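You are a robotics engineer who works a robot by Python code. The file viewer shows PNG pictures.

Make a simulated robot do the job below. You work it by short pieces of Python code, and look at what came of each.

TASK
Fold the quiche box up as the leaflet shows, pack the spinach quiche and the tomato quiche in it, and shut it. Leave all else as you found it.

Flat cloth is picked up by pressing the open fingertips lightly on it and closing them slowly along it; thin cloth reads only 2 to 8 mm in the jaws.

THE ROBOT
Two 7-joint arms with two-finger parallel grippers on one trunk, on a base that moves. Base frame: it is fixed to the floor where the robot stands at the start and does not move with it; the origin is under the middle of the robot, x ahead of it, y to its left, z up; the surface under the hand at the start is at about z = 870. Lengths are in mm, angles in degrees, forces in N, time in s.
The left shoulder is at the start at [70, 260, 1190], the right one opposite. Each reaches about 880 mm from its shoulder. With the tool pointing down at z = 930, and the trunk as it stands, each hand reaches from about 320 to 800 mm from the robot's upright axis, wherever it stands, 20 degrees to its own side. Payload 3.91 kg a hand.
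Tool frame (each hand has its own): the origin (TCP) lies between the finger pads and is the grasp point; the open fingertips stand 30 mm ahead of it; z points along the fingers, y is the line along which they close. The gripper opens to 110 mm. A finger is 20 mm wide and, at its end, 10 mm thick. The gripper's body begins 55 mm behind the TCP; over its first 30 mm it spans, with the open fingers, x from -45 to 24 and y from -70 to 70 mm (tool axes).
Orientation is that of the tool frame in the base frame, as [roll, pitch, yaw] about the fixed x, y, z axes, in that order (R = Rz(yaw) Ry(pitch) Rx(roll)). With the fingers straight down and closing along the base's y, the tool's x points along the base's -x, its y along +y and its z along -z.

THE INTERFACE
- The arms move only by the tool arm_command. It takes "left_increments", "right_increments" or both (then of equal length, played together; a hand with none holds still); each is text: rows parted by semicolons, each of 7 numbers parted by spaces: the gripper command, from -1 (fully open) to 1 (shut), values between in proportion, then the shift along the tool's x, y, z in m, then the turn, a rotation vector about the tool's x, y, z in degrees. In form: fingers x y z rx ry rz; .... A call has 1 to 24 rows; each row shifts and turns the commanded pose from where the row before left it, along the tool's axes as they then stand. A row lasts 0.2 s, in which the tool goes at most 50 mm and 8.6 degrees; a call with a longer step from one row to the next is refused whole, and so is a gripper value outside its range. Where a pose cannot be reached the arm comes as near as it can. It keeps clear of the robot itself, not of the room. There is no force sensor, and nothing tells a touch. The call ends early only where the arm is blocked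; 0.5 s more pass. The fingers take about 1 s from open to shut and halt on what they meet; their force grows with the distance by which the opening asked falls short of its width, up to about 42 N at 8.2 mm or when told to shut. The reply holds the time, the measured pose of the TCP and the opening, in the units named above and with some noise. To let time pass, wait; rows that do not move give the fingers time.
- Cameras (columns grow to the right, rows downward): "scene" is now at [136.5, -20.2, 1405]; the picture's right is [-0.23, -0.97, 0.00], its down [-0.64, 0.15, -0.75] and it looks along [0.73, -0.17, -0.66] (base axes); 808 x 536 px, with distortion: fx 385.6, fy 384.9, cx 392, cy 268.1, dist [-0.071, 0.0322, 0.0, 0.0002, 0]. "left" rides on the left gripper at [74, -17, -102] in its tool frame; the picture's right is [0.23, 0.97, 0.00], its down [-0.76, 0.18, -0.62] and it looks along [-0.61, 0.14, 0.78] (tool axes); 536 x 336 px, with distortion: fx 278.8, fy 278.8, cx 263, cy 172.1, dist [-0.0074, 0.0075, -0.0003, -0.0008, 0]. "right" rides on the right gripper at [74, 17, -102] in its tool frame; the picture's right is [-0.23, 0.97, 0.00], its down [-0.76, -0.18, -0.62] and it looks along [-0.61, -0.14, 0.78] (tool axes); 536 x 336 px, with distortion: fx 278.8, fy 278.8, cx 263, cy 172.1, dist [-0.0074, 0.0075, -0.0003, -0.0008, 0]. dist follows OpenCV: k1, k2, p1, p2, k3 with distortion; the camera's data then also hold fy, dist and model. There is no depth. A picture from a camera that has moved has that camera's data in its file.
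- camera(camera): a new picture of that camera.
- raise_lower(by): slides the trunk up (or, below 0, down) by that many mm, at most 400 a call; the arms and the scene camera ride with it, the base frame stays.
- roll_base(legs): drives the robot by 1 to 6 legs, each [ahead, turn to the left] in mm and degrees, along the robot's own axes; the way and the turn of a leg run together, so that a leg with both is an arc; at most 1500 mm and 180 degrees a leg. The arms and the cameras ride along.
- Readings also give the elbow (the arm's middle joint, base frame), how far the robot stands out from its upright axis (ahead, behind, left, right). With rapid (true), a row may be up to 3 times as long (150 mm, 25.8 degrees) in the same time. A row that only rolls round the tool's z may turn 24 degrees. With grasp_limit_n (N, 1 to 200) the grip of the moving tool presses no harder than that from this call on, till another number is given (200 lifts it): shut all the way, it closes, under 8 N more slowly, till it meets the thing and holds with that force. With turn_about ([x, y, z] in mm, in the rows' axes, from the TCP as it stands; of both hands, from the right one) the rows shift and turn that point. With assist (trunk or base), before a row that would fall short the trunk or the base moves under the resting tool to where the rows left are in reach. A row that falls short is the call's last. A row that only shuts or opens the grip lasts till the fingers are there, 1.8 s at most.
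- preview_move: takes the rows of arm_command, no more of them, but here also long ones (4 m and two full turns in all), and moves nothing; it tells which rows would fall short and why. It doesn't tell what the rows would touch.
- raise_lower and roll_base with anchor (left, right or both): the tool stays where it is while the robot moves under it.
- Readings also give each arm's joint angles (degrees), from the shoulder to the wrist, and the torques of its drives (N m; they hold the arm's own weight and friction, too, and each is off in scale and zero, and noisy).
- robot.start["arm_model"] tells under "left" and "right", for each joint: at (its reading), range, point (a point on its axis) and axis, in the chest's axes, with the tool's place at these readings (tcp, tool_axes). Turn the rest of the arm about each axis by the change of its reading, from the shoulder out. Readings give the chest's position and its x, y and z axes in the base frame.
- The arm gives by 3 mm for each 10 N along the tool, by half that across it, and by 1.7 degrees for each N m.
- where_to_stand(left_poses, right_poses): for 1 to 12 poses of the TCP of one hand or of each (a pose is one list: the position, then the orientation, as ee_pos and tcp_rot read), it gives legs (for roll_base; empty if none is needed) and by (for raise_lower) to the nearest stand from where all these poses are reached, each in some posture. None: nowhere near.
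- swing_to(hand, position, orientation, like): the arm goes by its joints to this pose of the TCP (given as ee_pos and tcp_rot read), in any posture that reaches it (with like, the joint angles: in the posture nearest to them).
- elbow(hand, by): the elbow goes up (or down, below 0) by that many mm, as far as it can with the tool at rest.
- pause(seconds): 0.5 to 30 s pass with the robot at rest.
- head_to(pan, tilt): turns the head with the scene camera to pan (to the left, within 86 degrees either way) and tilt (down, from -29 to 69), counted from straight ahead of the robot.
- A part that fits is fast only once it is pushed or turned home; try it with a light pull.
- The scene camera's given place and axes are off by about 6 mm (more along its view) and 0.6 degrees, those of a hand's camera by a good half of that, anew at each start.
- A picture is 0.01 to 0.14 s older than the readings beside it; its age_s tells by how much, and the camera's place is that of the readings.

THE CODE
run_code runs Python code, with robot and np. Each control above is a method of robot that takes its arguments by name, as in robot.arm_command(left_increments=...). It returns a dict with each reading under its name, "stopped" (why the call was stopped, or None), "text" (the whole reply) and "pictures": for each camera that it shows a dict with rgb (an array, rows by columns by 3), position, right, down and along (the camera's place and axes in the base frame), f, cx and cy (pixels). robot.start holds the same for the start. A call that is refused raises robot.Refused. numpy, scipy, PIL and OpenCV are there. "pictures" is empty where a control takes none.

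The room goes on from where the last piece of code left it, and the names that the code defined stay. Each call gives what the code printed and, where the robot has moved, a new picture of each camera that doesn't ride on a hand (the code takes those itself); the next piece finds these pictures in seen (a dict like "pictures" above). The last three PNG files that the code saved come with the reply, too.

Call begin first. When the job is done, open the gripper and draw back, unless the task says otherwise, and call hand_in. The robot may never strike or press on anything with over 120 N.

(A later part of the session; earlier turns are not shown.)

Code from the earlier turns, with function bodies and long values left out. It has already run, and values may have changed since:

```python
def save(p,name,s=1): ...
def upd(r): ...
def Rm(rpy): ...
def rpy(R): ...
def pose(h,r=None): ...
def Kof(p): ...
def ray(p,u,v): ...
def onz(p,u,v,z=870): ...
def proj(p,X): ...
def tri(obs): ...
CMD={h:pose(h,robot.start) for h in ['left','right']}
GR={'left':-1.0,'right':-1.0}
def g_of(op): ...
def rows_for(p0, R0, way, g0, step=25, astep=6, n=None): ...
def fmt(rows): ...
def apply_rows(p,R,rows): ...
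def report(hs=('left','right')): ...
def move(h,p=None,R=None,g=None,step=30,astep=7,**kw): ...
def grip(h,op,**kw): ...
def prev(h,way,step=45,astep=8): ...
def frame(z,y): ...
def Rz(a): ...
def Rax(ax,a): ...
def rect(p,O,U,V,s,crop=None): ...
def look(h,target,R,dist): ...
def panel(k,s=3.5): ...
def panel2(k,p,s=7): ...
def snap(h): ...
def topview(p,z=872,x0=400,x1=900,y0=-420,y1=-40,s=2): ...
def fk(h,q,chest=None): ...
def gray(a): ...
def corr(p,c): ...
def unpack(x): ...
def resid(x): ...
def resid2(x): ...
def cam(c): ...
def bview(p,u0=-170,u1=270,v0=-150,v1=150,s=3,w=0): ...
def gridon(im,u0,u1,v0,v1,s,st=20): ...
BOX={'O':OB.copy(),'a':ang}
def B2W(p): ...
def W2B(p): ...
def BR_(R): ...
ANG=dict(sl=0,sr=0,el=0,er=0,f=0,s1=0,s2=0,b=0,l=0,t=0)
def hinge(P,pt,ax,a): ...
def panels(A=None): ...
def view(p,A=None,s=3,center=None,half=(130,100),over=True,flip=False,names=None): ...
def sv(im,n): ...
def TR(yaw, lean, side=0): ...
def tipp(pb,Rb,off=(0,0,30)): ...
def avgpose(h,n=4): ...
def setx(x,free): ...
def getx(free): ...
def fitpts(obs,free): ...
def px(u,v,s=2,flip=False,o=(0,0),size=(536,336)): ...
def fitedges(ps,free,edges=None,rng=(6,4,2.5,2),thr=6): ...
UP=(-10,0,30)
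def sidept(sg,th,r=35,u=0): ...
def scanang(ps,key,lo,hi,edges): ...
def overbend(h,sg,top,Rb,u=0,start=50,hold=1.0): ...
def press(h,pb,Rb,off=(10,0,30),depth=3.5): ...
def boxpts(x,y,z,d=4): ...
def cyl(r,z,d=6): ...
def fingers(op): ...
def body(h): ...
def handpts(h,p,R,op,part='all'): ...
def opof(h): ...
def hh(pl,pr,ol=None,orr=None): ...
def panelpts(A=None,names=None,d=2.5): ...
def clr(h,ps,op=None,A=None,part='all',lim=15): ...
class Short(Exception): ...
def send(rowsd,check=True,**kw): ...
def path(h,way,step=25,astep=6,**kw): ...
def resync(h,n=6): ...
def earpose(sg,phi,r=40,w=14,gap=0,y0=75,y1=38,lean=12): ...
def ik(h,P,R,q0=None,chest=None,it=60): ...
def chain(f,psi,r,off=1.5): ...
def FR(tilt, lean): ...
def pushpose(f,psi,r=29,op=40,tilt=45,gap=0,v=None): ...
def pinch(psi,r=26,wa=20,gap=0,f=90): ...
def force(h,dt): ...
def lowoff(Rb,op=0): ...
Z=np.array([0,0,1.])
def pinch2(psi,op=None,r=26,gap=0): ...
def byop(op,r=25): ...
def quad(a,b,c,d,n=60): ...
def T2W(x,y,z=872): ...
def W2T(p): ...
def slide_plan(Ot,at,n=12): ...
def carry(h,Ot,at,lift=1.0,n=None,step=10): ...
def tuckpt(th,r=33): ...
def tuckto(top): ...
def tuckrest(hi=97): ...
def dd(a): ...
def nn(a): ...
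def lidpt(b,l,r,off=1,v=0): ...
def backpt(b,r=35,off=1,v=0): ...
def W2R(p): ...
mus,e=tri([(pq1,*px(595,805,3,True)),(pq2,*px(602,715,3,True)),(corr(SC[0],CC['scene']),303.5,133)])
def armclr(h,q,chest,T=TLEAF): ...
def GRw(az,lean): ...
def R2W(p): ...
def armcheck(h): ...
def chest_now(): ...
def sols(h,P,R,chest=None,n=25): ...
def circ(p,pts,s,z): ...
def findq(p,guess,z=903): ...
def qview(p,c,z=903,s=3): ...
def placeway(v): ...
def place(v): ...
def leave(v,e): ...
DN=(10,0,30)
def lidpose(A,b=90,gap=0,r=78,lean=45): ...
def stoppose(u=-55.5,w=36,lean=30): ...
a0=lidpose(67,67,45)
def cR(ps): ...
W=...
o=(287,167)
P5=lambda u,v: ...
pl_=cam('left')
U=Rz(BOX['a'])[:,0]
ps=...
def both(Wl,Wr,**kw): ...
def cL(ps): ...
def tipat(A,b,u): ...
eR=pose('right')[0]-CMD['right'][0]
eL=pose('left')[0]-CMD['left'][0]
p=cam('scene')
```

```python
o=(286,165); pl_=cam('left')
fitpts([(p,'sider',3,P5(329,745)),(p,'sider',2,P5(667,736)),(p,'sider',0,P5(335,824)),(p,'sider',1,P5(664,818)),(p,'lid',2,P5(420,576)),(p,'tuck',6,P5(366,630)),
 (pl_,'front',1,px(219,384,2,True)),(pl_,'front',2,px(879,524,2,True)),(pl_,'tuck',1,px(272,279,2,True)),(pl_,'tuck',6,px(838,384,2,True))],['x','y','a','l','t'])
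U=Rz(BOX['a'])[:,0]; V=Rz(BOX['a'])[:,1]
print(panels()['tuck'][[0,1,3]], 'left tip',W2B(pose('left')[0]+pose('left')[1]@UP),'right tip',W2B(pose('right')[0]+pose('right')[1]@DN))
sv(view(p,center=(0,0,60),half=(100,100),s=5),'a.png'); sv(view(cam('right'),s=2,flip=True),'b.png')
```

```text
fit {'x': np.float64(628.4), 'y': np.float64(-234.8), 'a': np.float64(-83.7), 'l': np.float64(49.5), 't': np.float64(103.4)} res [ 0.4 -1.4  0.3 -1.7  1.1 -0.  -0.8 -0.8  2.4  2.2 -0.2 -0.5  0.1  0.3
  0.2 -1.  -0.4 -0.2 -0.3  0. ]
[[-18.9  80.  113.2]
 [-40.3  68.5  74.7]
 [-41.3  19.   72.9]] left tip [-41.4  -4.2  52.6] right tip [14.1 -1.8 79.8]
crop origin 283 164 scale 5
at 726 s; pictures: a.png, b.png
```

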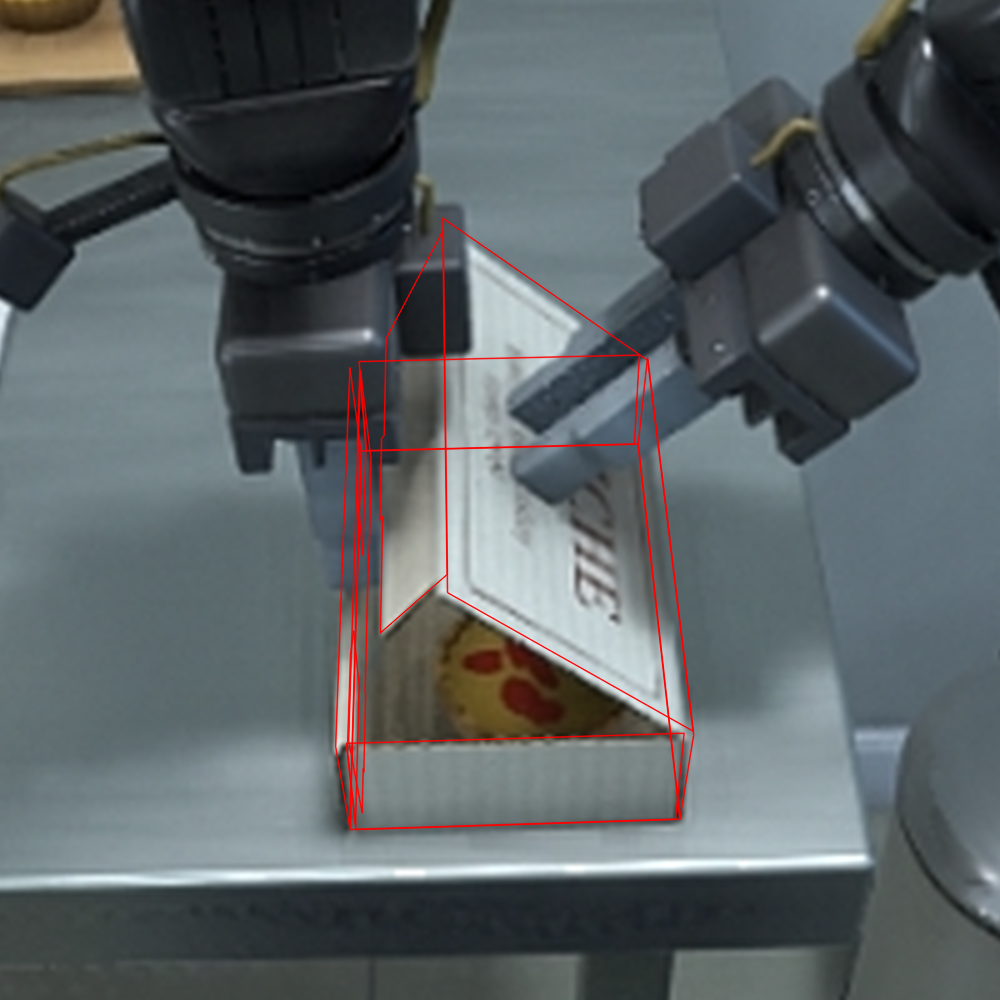

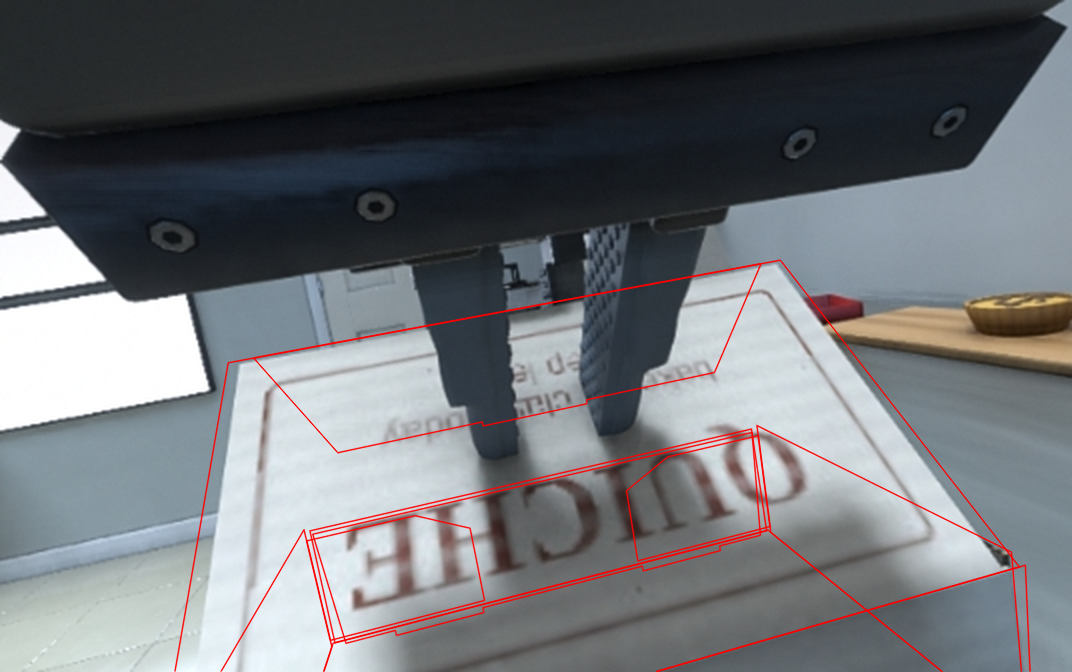

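```python
eR=pose('right')[0]-CMD['right'][0]; eL=pose('left')[0]-CMD['left'][0]
dv=W2B(pose('right')[0])[1]; dvl=W2B(pose('left')[0])[1]
def lidp(A,b=90,r=73.6,gap=0): ps=lidpose(A,b,gap,r); return (ps[0]-eR+V*dv,ps[1])
def stp(u,w,lean=3): ps=stoppose(u,w,lean); return (ps[0]-eL+V*dvl,ps[1])
As=np.arange(140,159,1.5)
both([stp(-42.5,max(48.5,52-1.5*i)) for i in range(len(As))],[lidp(A,89) for A in As]); report()
ANG.update(b=89,l=69,t=103); p=cam('scene'); sv(view(p,center=(0,0,60),half=(100,100),s=5,over=False),'a.png'); sv(view(cam('left'),s=2,flip=True),'b.png')
```

```text
left pos [ 618.6 -180.8  950.1] rot [-180.     3.    96.6] open 30.0 err [0.3 2.2 0.9] aerr 0.3 J [ 110.    2. -126.   78.  -56.   27.   81.]
right pos [ 628.2 -252.9  964.7] rot [179.5  45.  -84.4] open 19.8 err [0.8 0.9 0.5] aerr 0.5 J [  96.   21. -111.   84.  -29.   26.   75.]
crop origin 283 163 scale 5
at 729 s; pictures: scene, a.png, b.png
```

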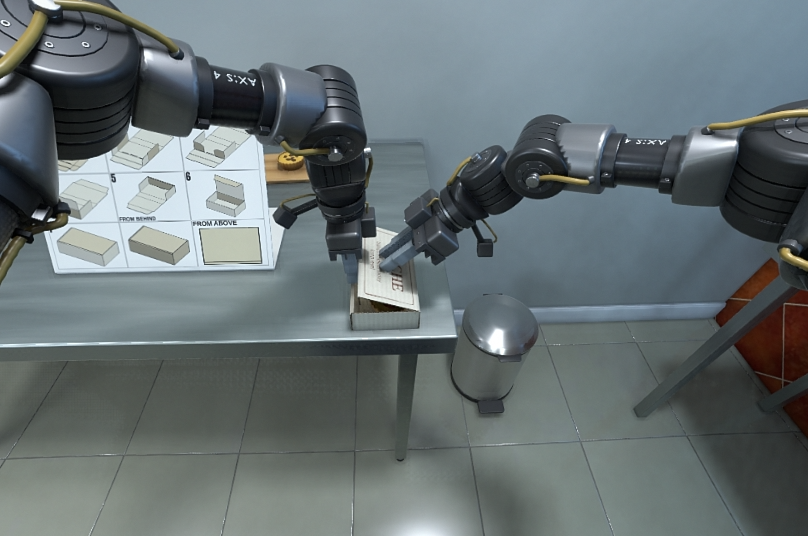

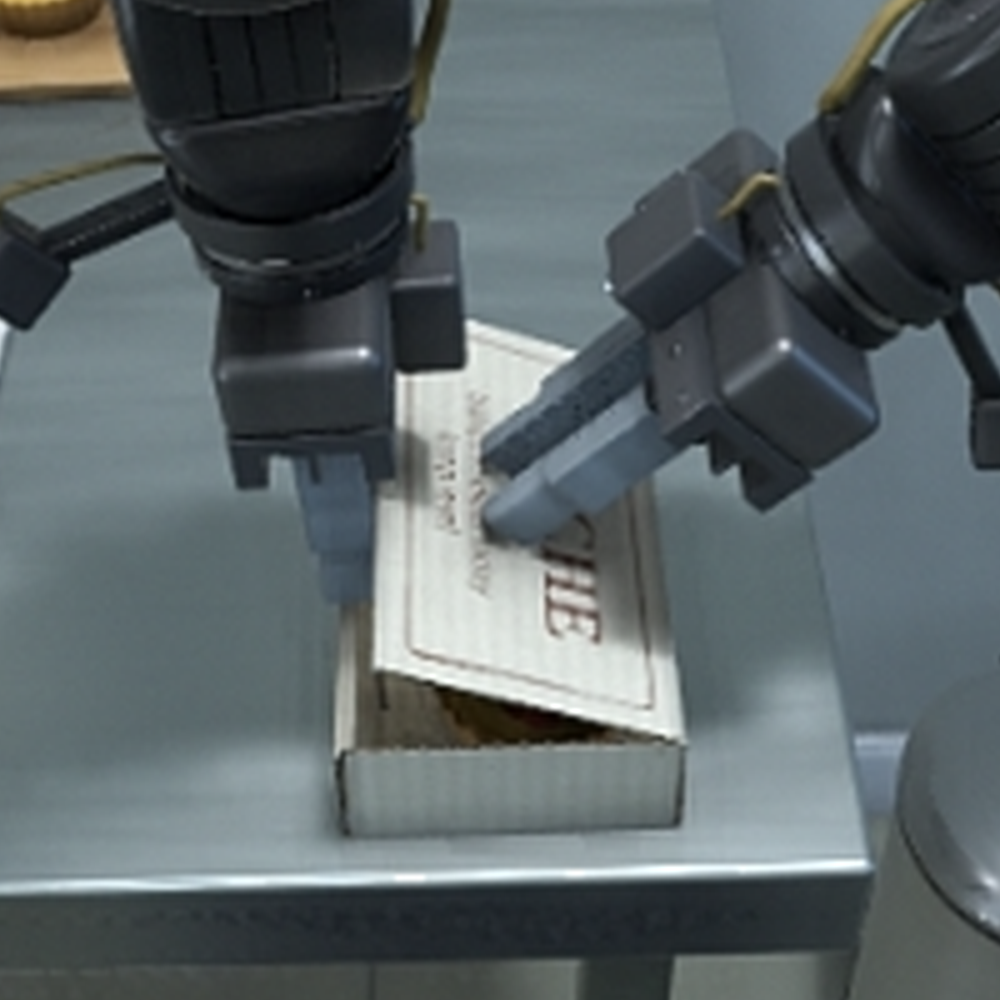

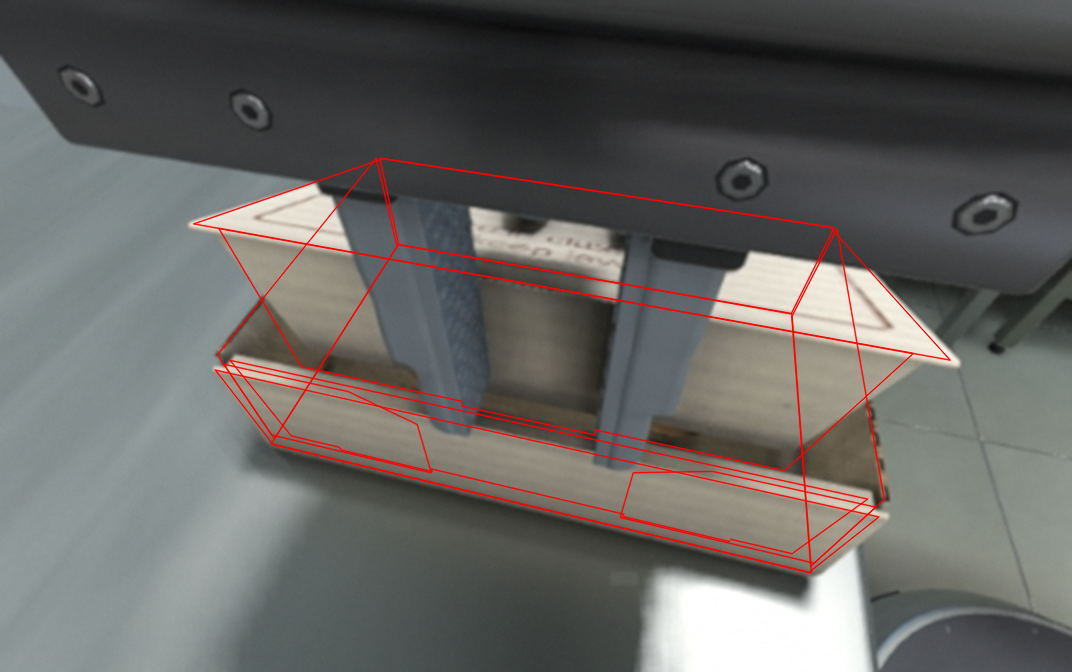

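```python
both([stp(u,49.5) for u in (-44,-47,-51,-56,-62,-68)],[lidp(A,89) for A in (158.5,159.5,160.5,161,161,161)])
sv(view(cam('left'),s=2,flip=True,over=False),'a.png')
path('left',[stp(-68,32,15),stp(-58.5,32,15)],step=5)
path('right',[lidp(A,89.5) for A in np.arange(163,177.1,2)],step=3); pp,tq0=avgpose('right',2); report()
ANG.update(b=89.5,l=87,t=91); p=cam('scene'); sv(view(p,center=(0,0,40),half=(70,70),s=7,over=False),'b.png'); sv(view(cam('left'),s=2,flip=True,over=False),'c.png')
```

```text
left pos [ 616.2 -159.9  928.2] rot [-179.9   14.7   96.7] open 30.0 err [ 0.2  1.4 -1.5] aerr 0.5 J [ 106.   13. -124.   85.  -46.   22.   80.]
right pos [ 625.8 -249.1  946.9] rot [179.5  45.1 -84.3] open 19.8 err [-1.1  0.2 -0.1] aerr 0.4 J [  94.   20. -111.   82.  -28.   25.   73.]
crop origin 313 202 scale 7
at 736 s; pictures: scene, a.png, b.png, c.png
```

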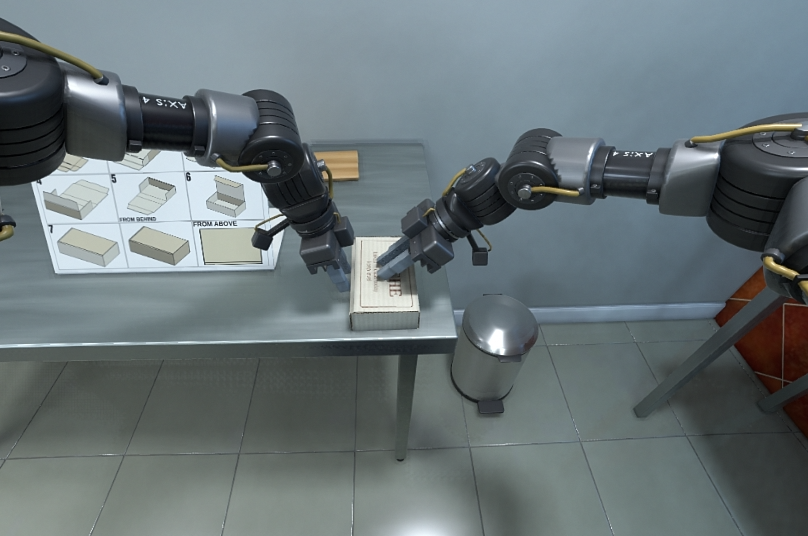

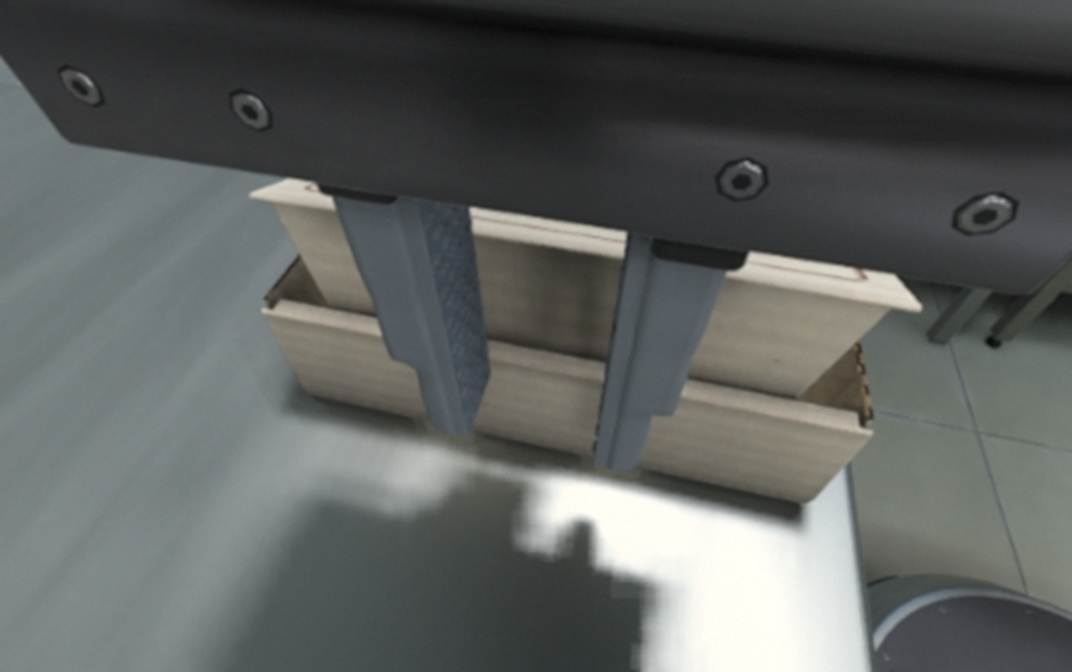

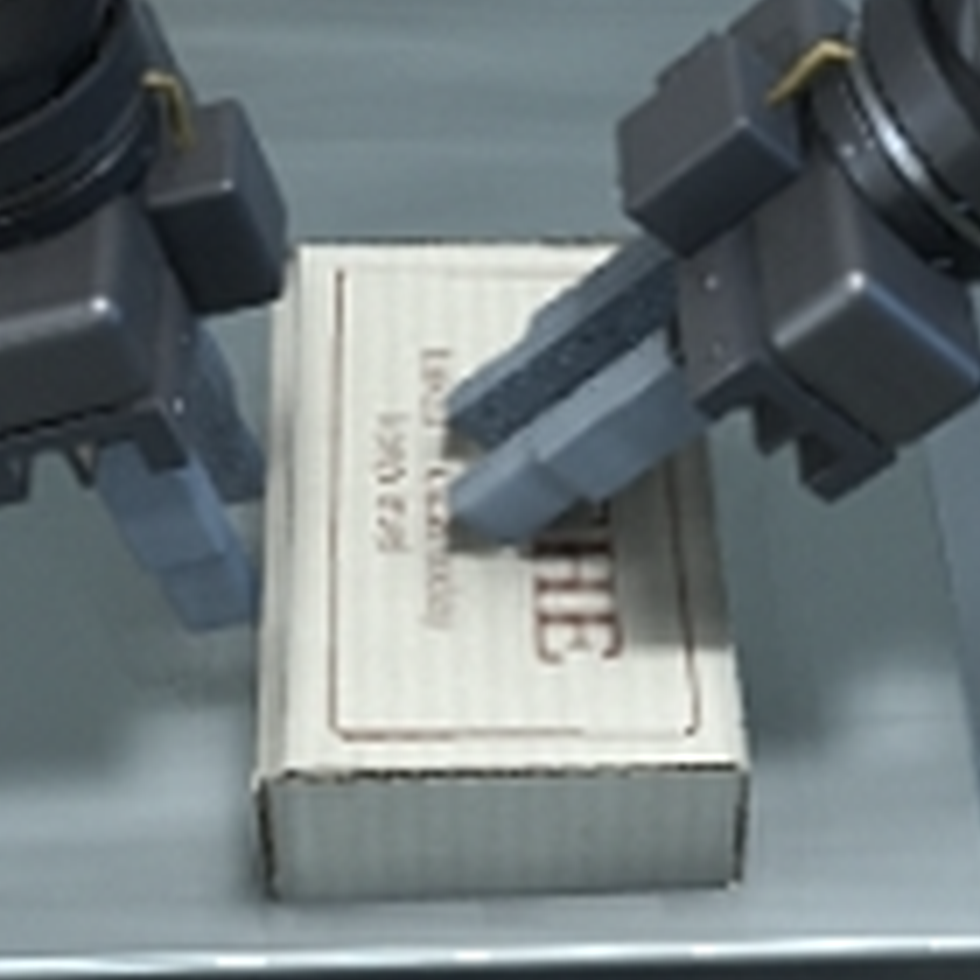

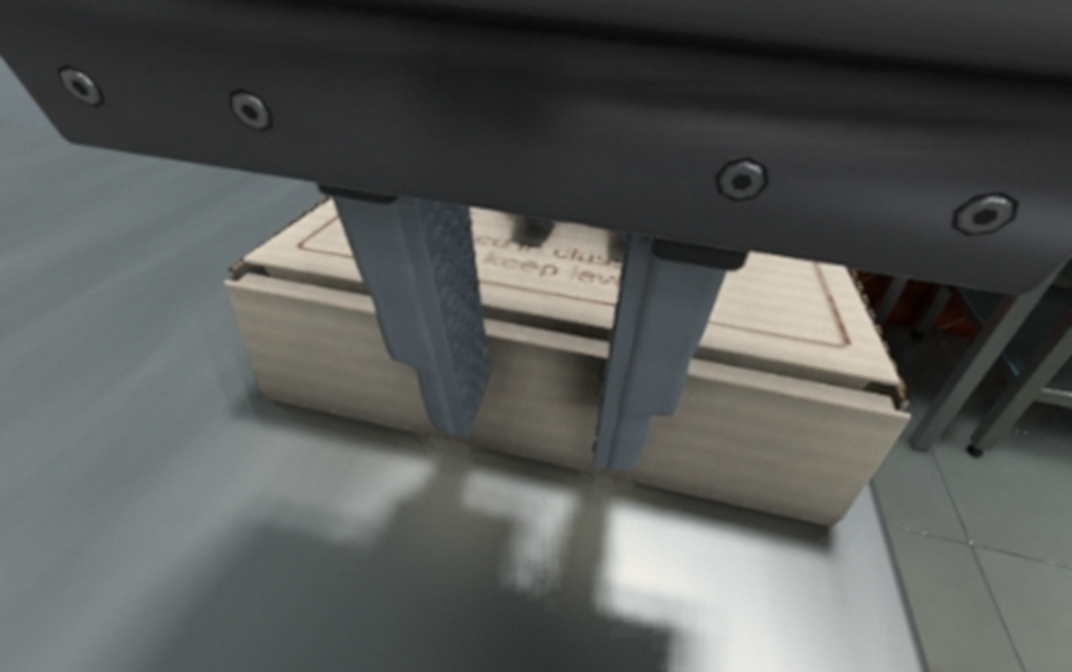

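```python
_,tq0=avgpose('right',4)
for i in range(7):
    move('right',CMD['right'][0]-Z*1.0,step=2); pp,tq=avgpose('right',3); F=force('right',tq-tq0)
    print(i,'tip',W2B(pp+pose('right')[1]@DN),'err',pp-CMD['right'][0],'F',F)
    if F[2]<-7: break
p=cam('scene'); sv(view(p,center=(0,0,40),half=(70,70),s=7,over=False),'b.png'); sv(view(cam('left'),s=3,flip=True,over=False)[250:850,300:1450],'c.png')
```

```text
0 tip [ 0.4 -3.6 46.2] err [-0.4 -0.4  0.5] F [-0.1 -1.4 -1. ]
1 tip [ 0.4 -3.5 45.8] err [-0.3 -0.4  1.1] F [ 0.  -1.  -1.7]
2 tip [-0.1 -3.  43.8] err [0.1 0.1 0. ] F [-0.  -1.1 -2.1]
3 tip [-0.1 -3.  43.6] err [0.1 0.1 0.8] F [-0.  -1.3 -3.3]
4 tip [-0.3 -2.8 43.6] err [0.2 0.2 1.8] F [-0.2 -3.5 -5.1]
5 tip [-0.3 -2.9 43.3] err [0.1 0.3 2.6] F [ 0.2 -0.4 -7.3]
crop origin 313 202 scale 7
at 749 s; pictures: scene, b.png, c.png
```

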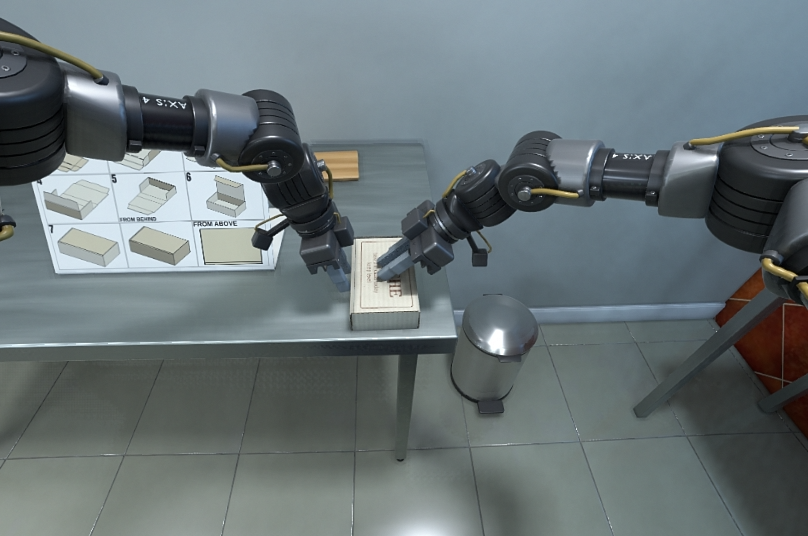

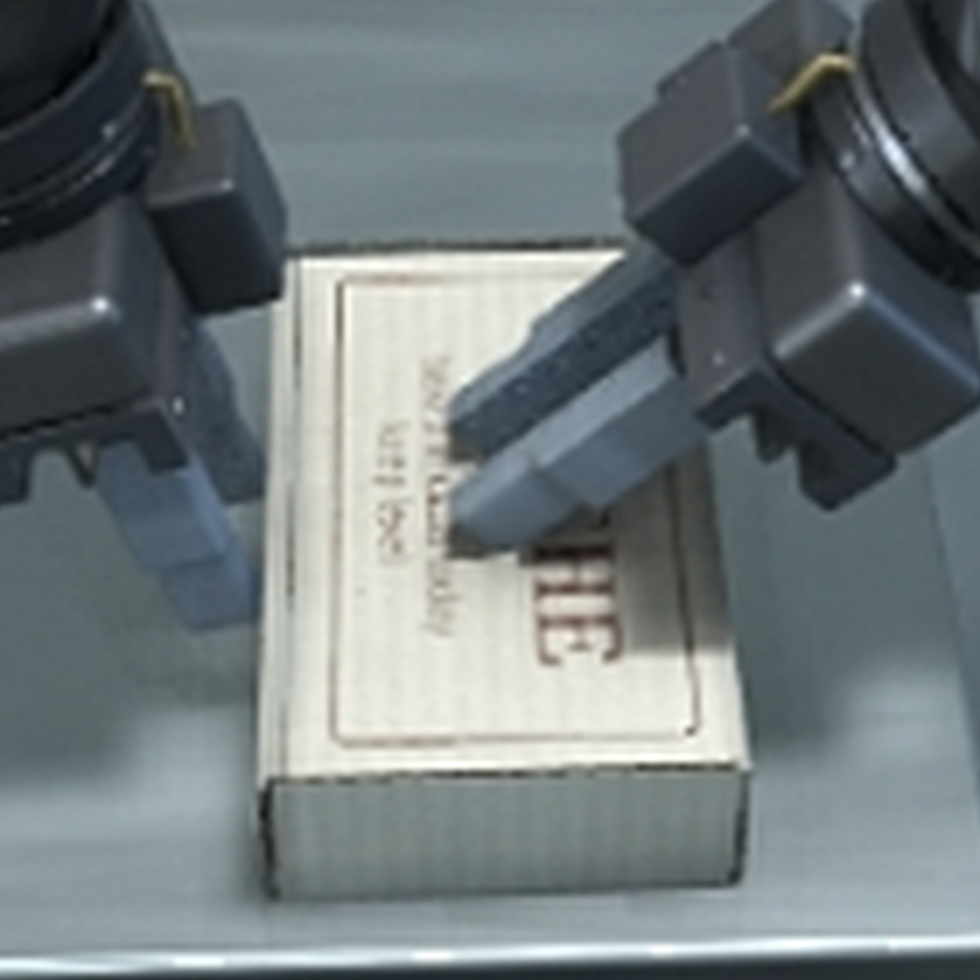

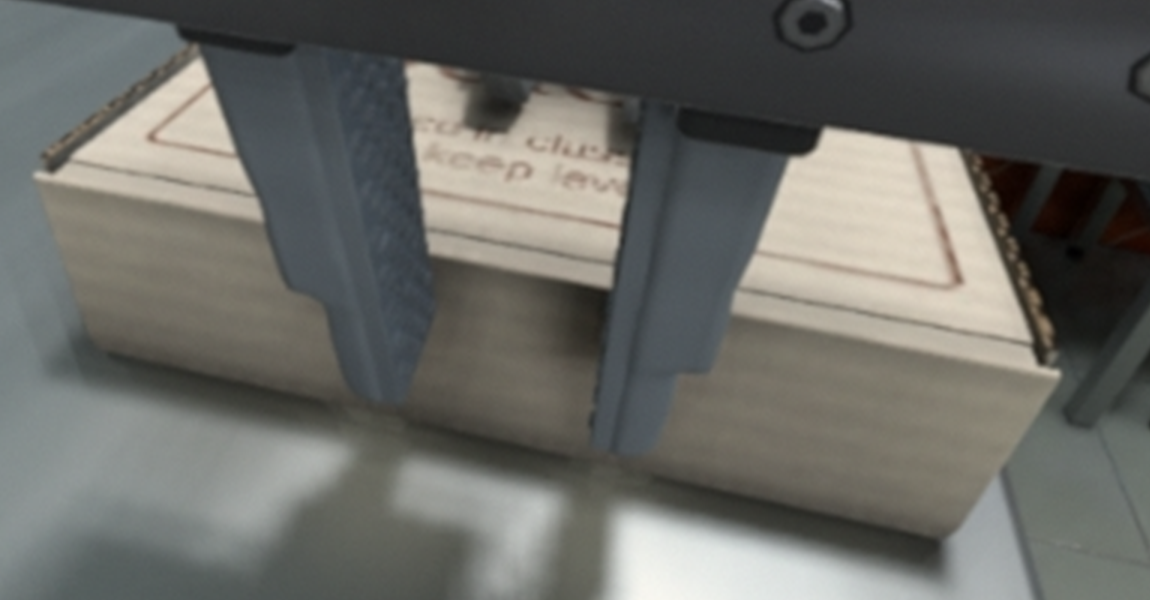

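```python
upd(robot.pause(seconds=20))
move('right',CMD['right'][0]+Z*5,step=1); upd(robot.pause(seconds=1))
a=view(cam('left'),s=3,flip=True,over=False)[250:850,300:1450]
move('right',CMD['right'][0]+Z*15,step=2); upd(robot.pause(seconds=3))
b=view(cam('left'),s=3,flip=True,over=False)[250:850,300:1450]
sv(np.vstack([a,b]),'a.png')
p=cam('scene'); sv(view(p,center=(0,0,40),half=(70,70),s=7,over=False),'b.png')
```

```text
crop origin 313 203 scale 7
at 777 s; pictures: scene, a.png, b.png
```

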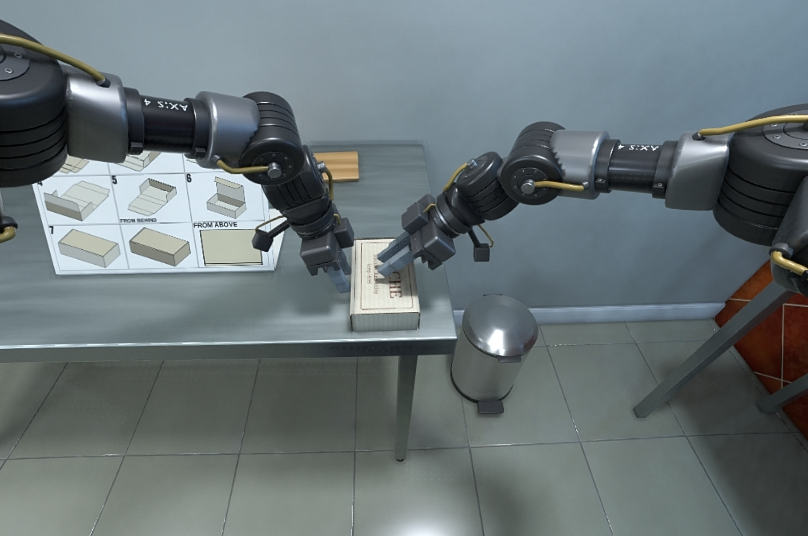

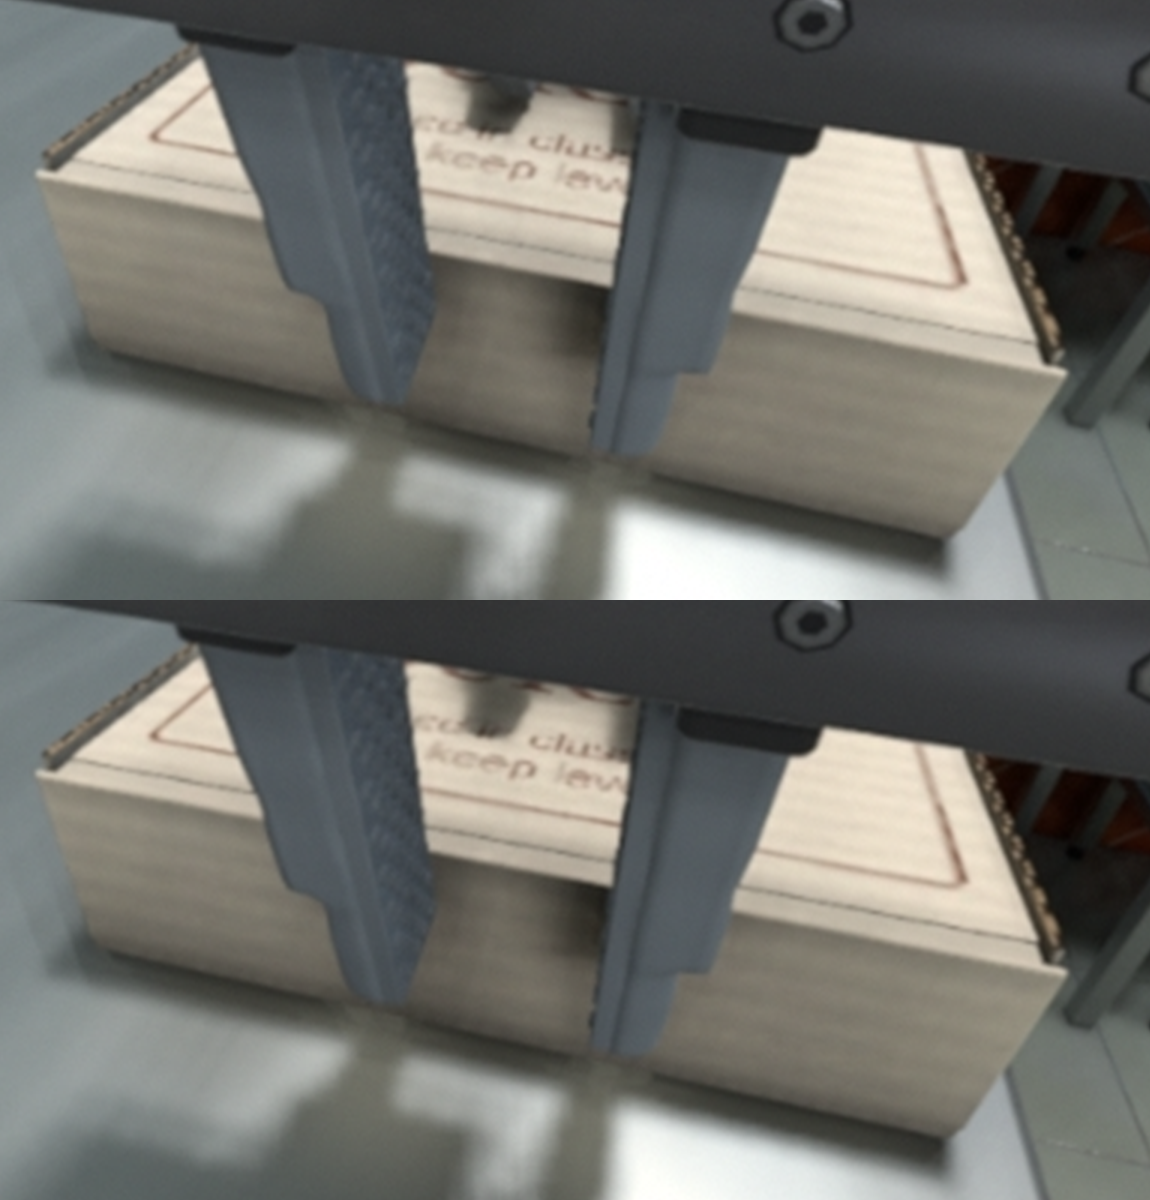

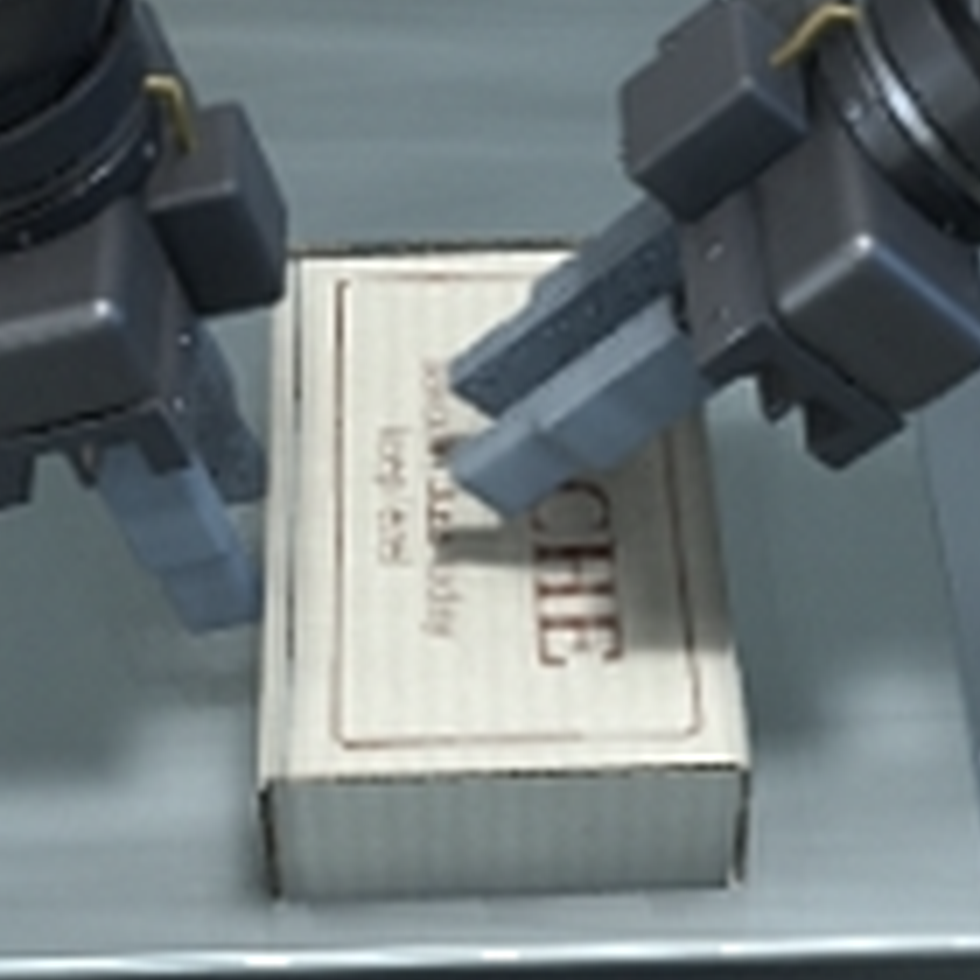

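```python
move('left',CMD['left'][0]-U*15,step=5)
path('left',[stp(-85,80,15),(*stp(-95,85,25),g_of(110))],step=15)
path('right',[(CMD['right'][0]+Z*30+U*20,),(*tipp([125,0,70],TR(180,30)),g_of(110))],step=20)
upd(robot.pause(seconds=30))
ANG.update(b=90,l=90,t=90,f=90)
pl_,pr_,p=cam('left'),cam('right'),cam('scene')
sv(view(pl_,s=3,flip=True,over=False)[300:1008,200:1450],'a.png'); sv(view(pr_,s=3,flip=True,over=False)[300:1008,200:1450],'b.png')
sv(np.hstack([view(p,center=(0,0,30),half=(55,60),s=7,over=False),view(p,center=(0,0,30),half=(55,60),s=7,names=['lid','back','sider','front'])]),'c.png')
print(W2T(B2W(panels()['base'])))
```

```text
crop origin 328 217 scale 7
crop origin 328 217 scale 7
[[191.6 174.2   0. ]
 [194.8  66.2   0. ]
 [ 17.5  61.    0. ]
 [ 14.3 168.9   0. ]]
at 812 s; pictures: scene, a.png, b.png, c.png
```

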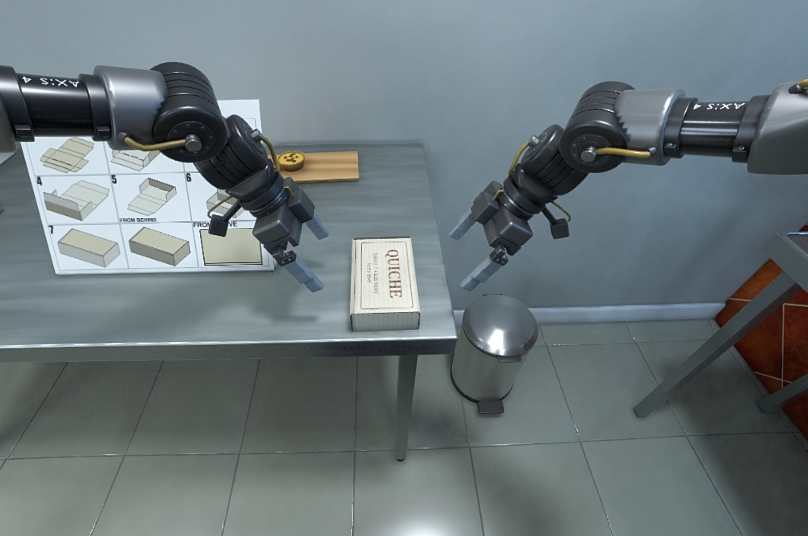

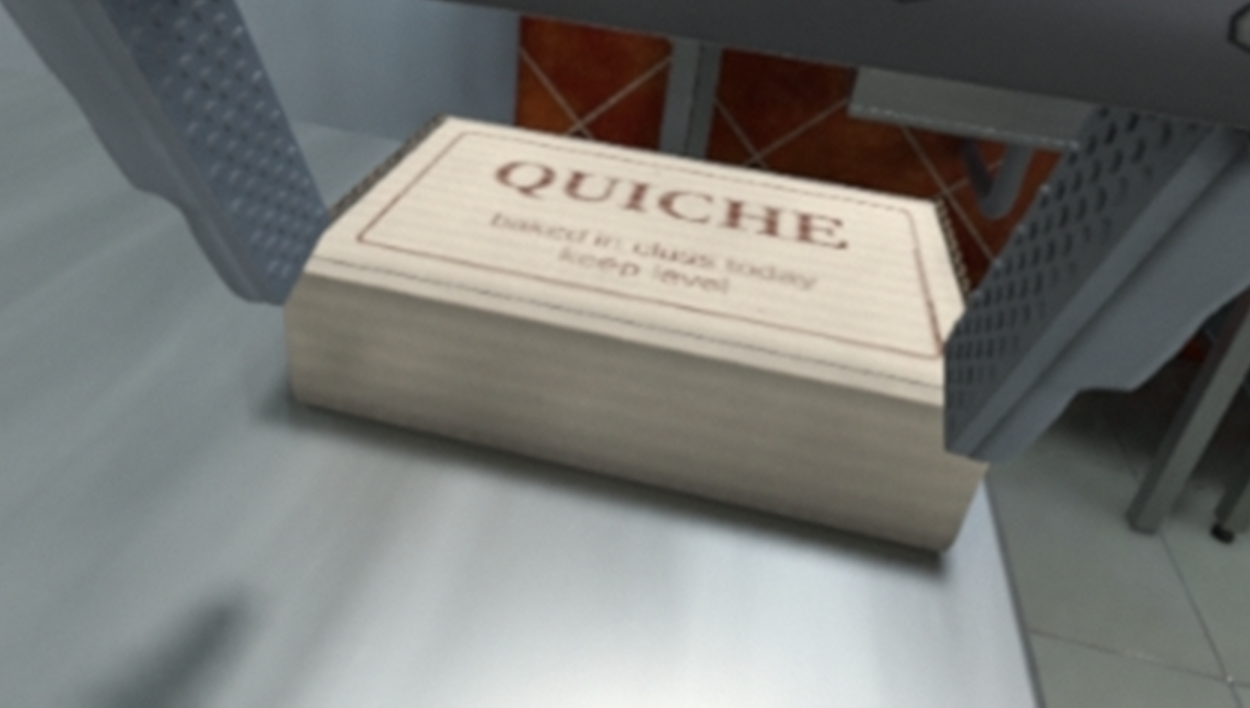

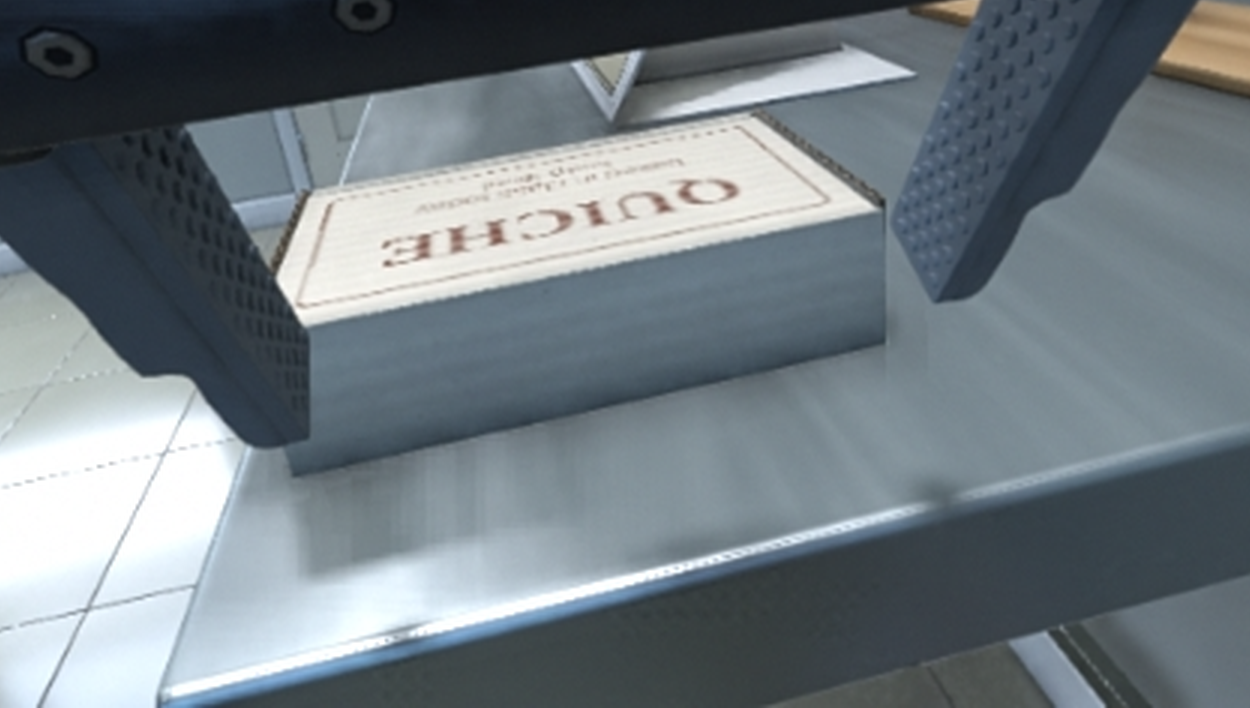

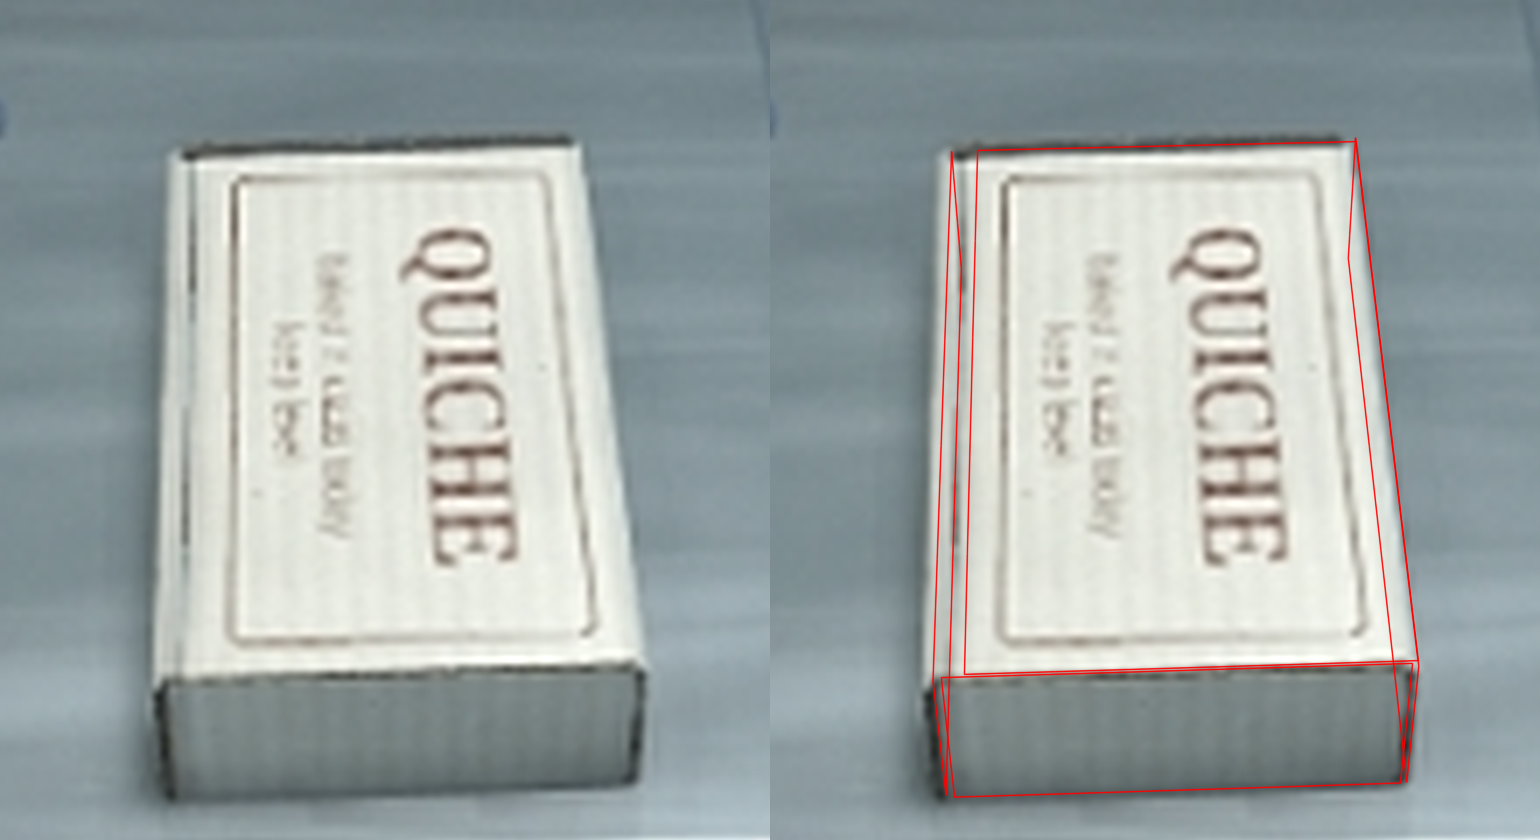

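```python
path('left',[(CMD['left'][0]+Z*60,),(np.array([470,-30,1120.]),GRw(-45,0))],step=25)
path('right',[(CMD['right'][0]+Z*60,),(np.array([500,-520,1120.]),GRw(50,0))],step=25)
upd(robot.pause(seconds=5)); report()
p=cam('scene'); print('mushroom',onz(p,291.5,158,902),'was',mus,'board corner',onz(p,359,180,877),'leaflet corner',onz(p,275,270,872))
```

```text
left pos [ 470.   -30.4 1119.3] rot [179.9   0.2 135.4] open 109.9 err [ 0.  -0.4 -0.7] aerr 0.5 J [ 135.   31. -116.  118.  -71.   33.  125.]
right pos [ 499.6 -518.7 1119.7] rot [-180.    -0.1 -129.9] open 109.8 err [-0.4  1.3 -0.3] aerr 0.1 J [ 137.   36. -120.  119.  -72.   33.  122.]
mushroom [1004.1   22.6  902. ] was [1009.3   26.   902.9] board corner [ 957.2 -149.   877. ] leaflet corner [656.1 -28.  872. ]
at 823 s; pictures: scene
```

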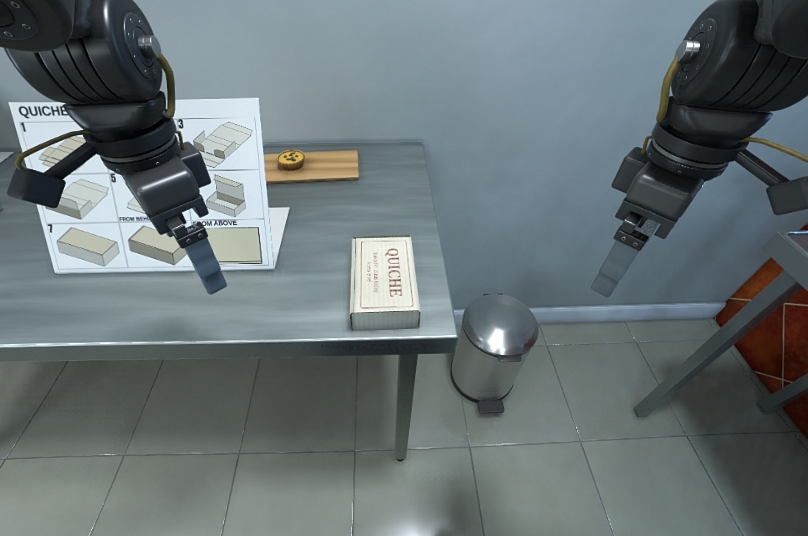

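Request:
hand_in()

```text
Handed in.
```

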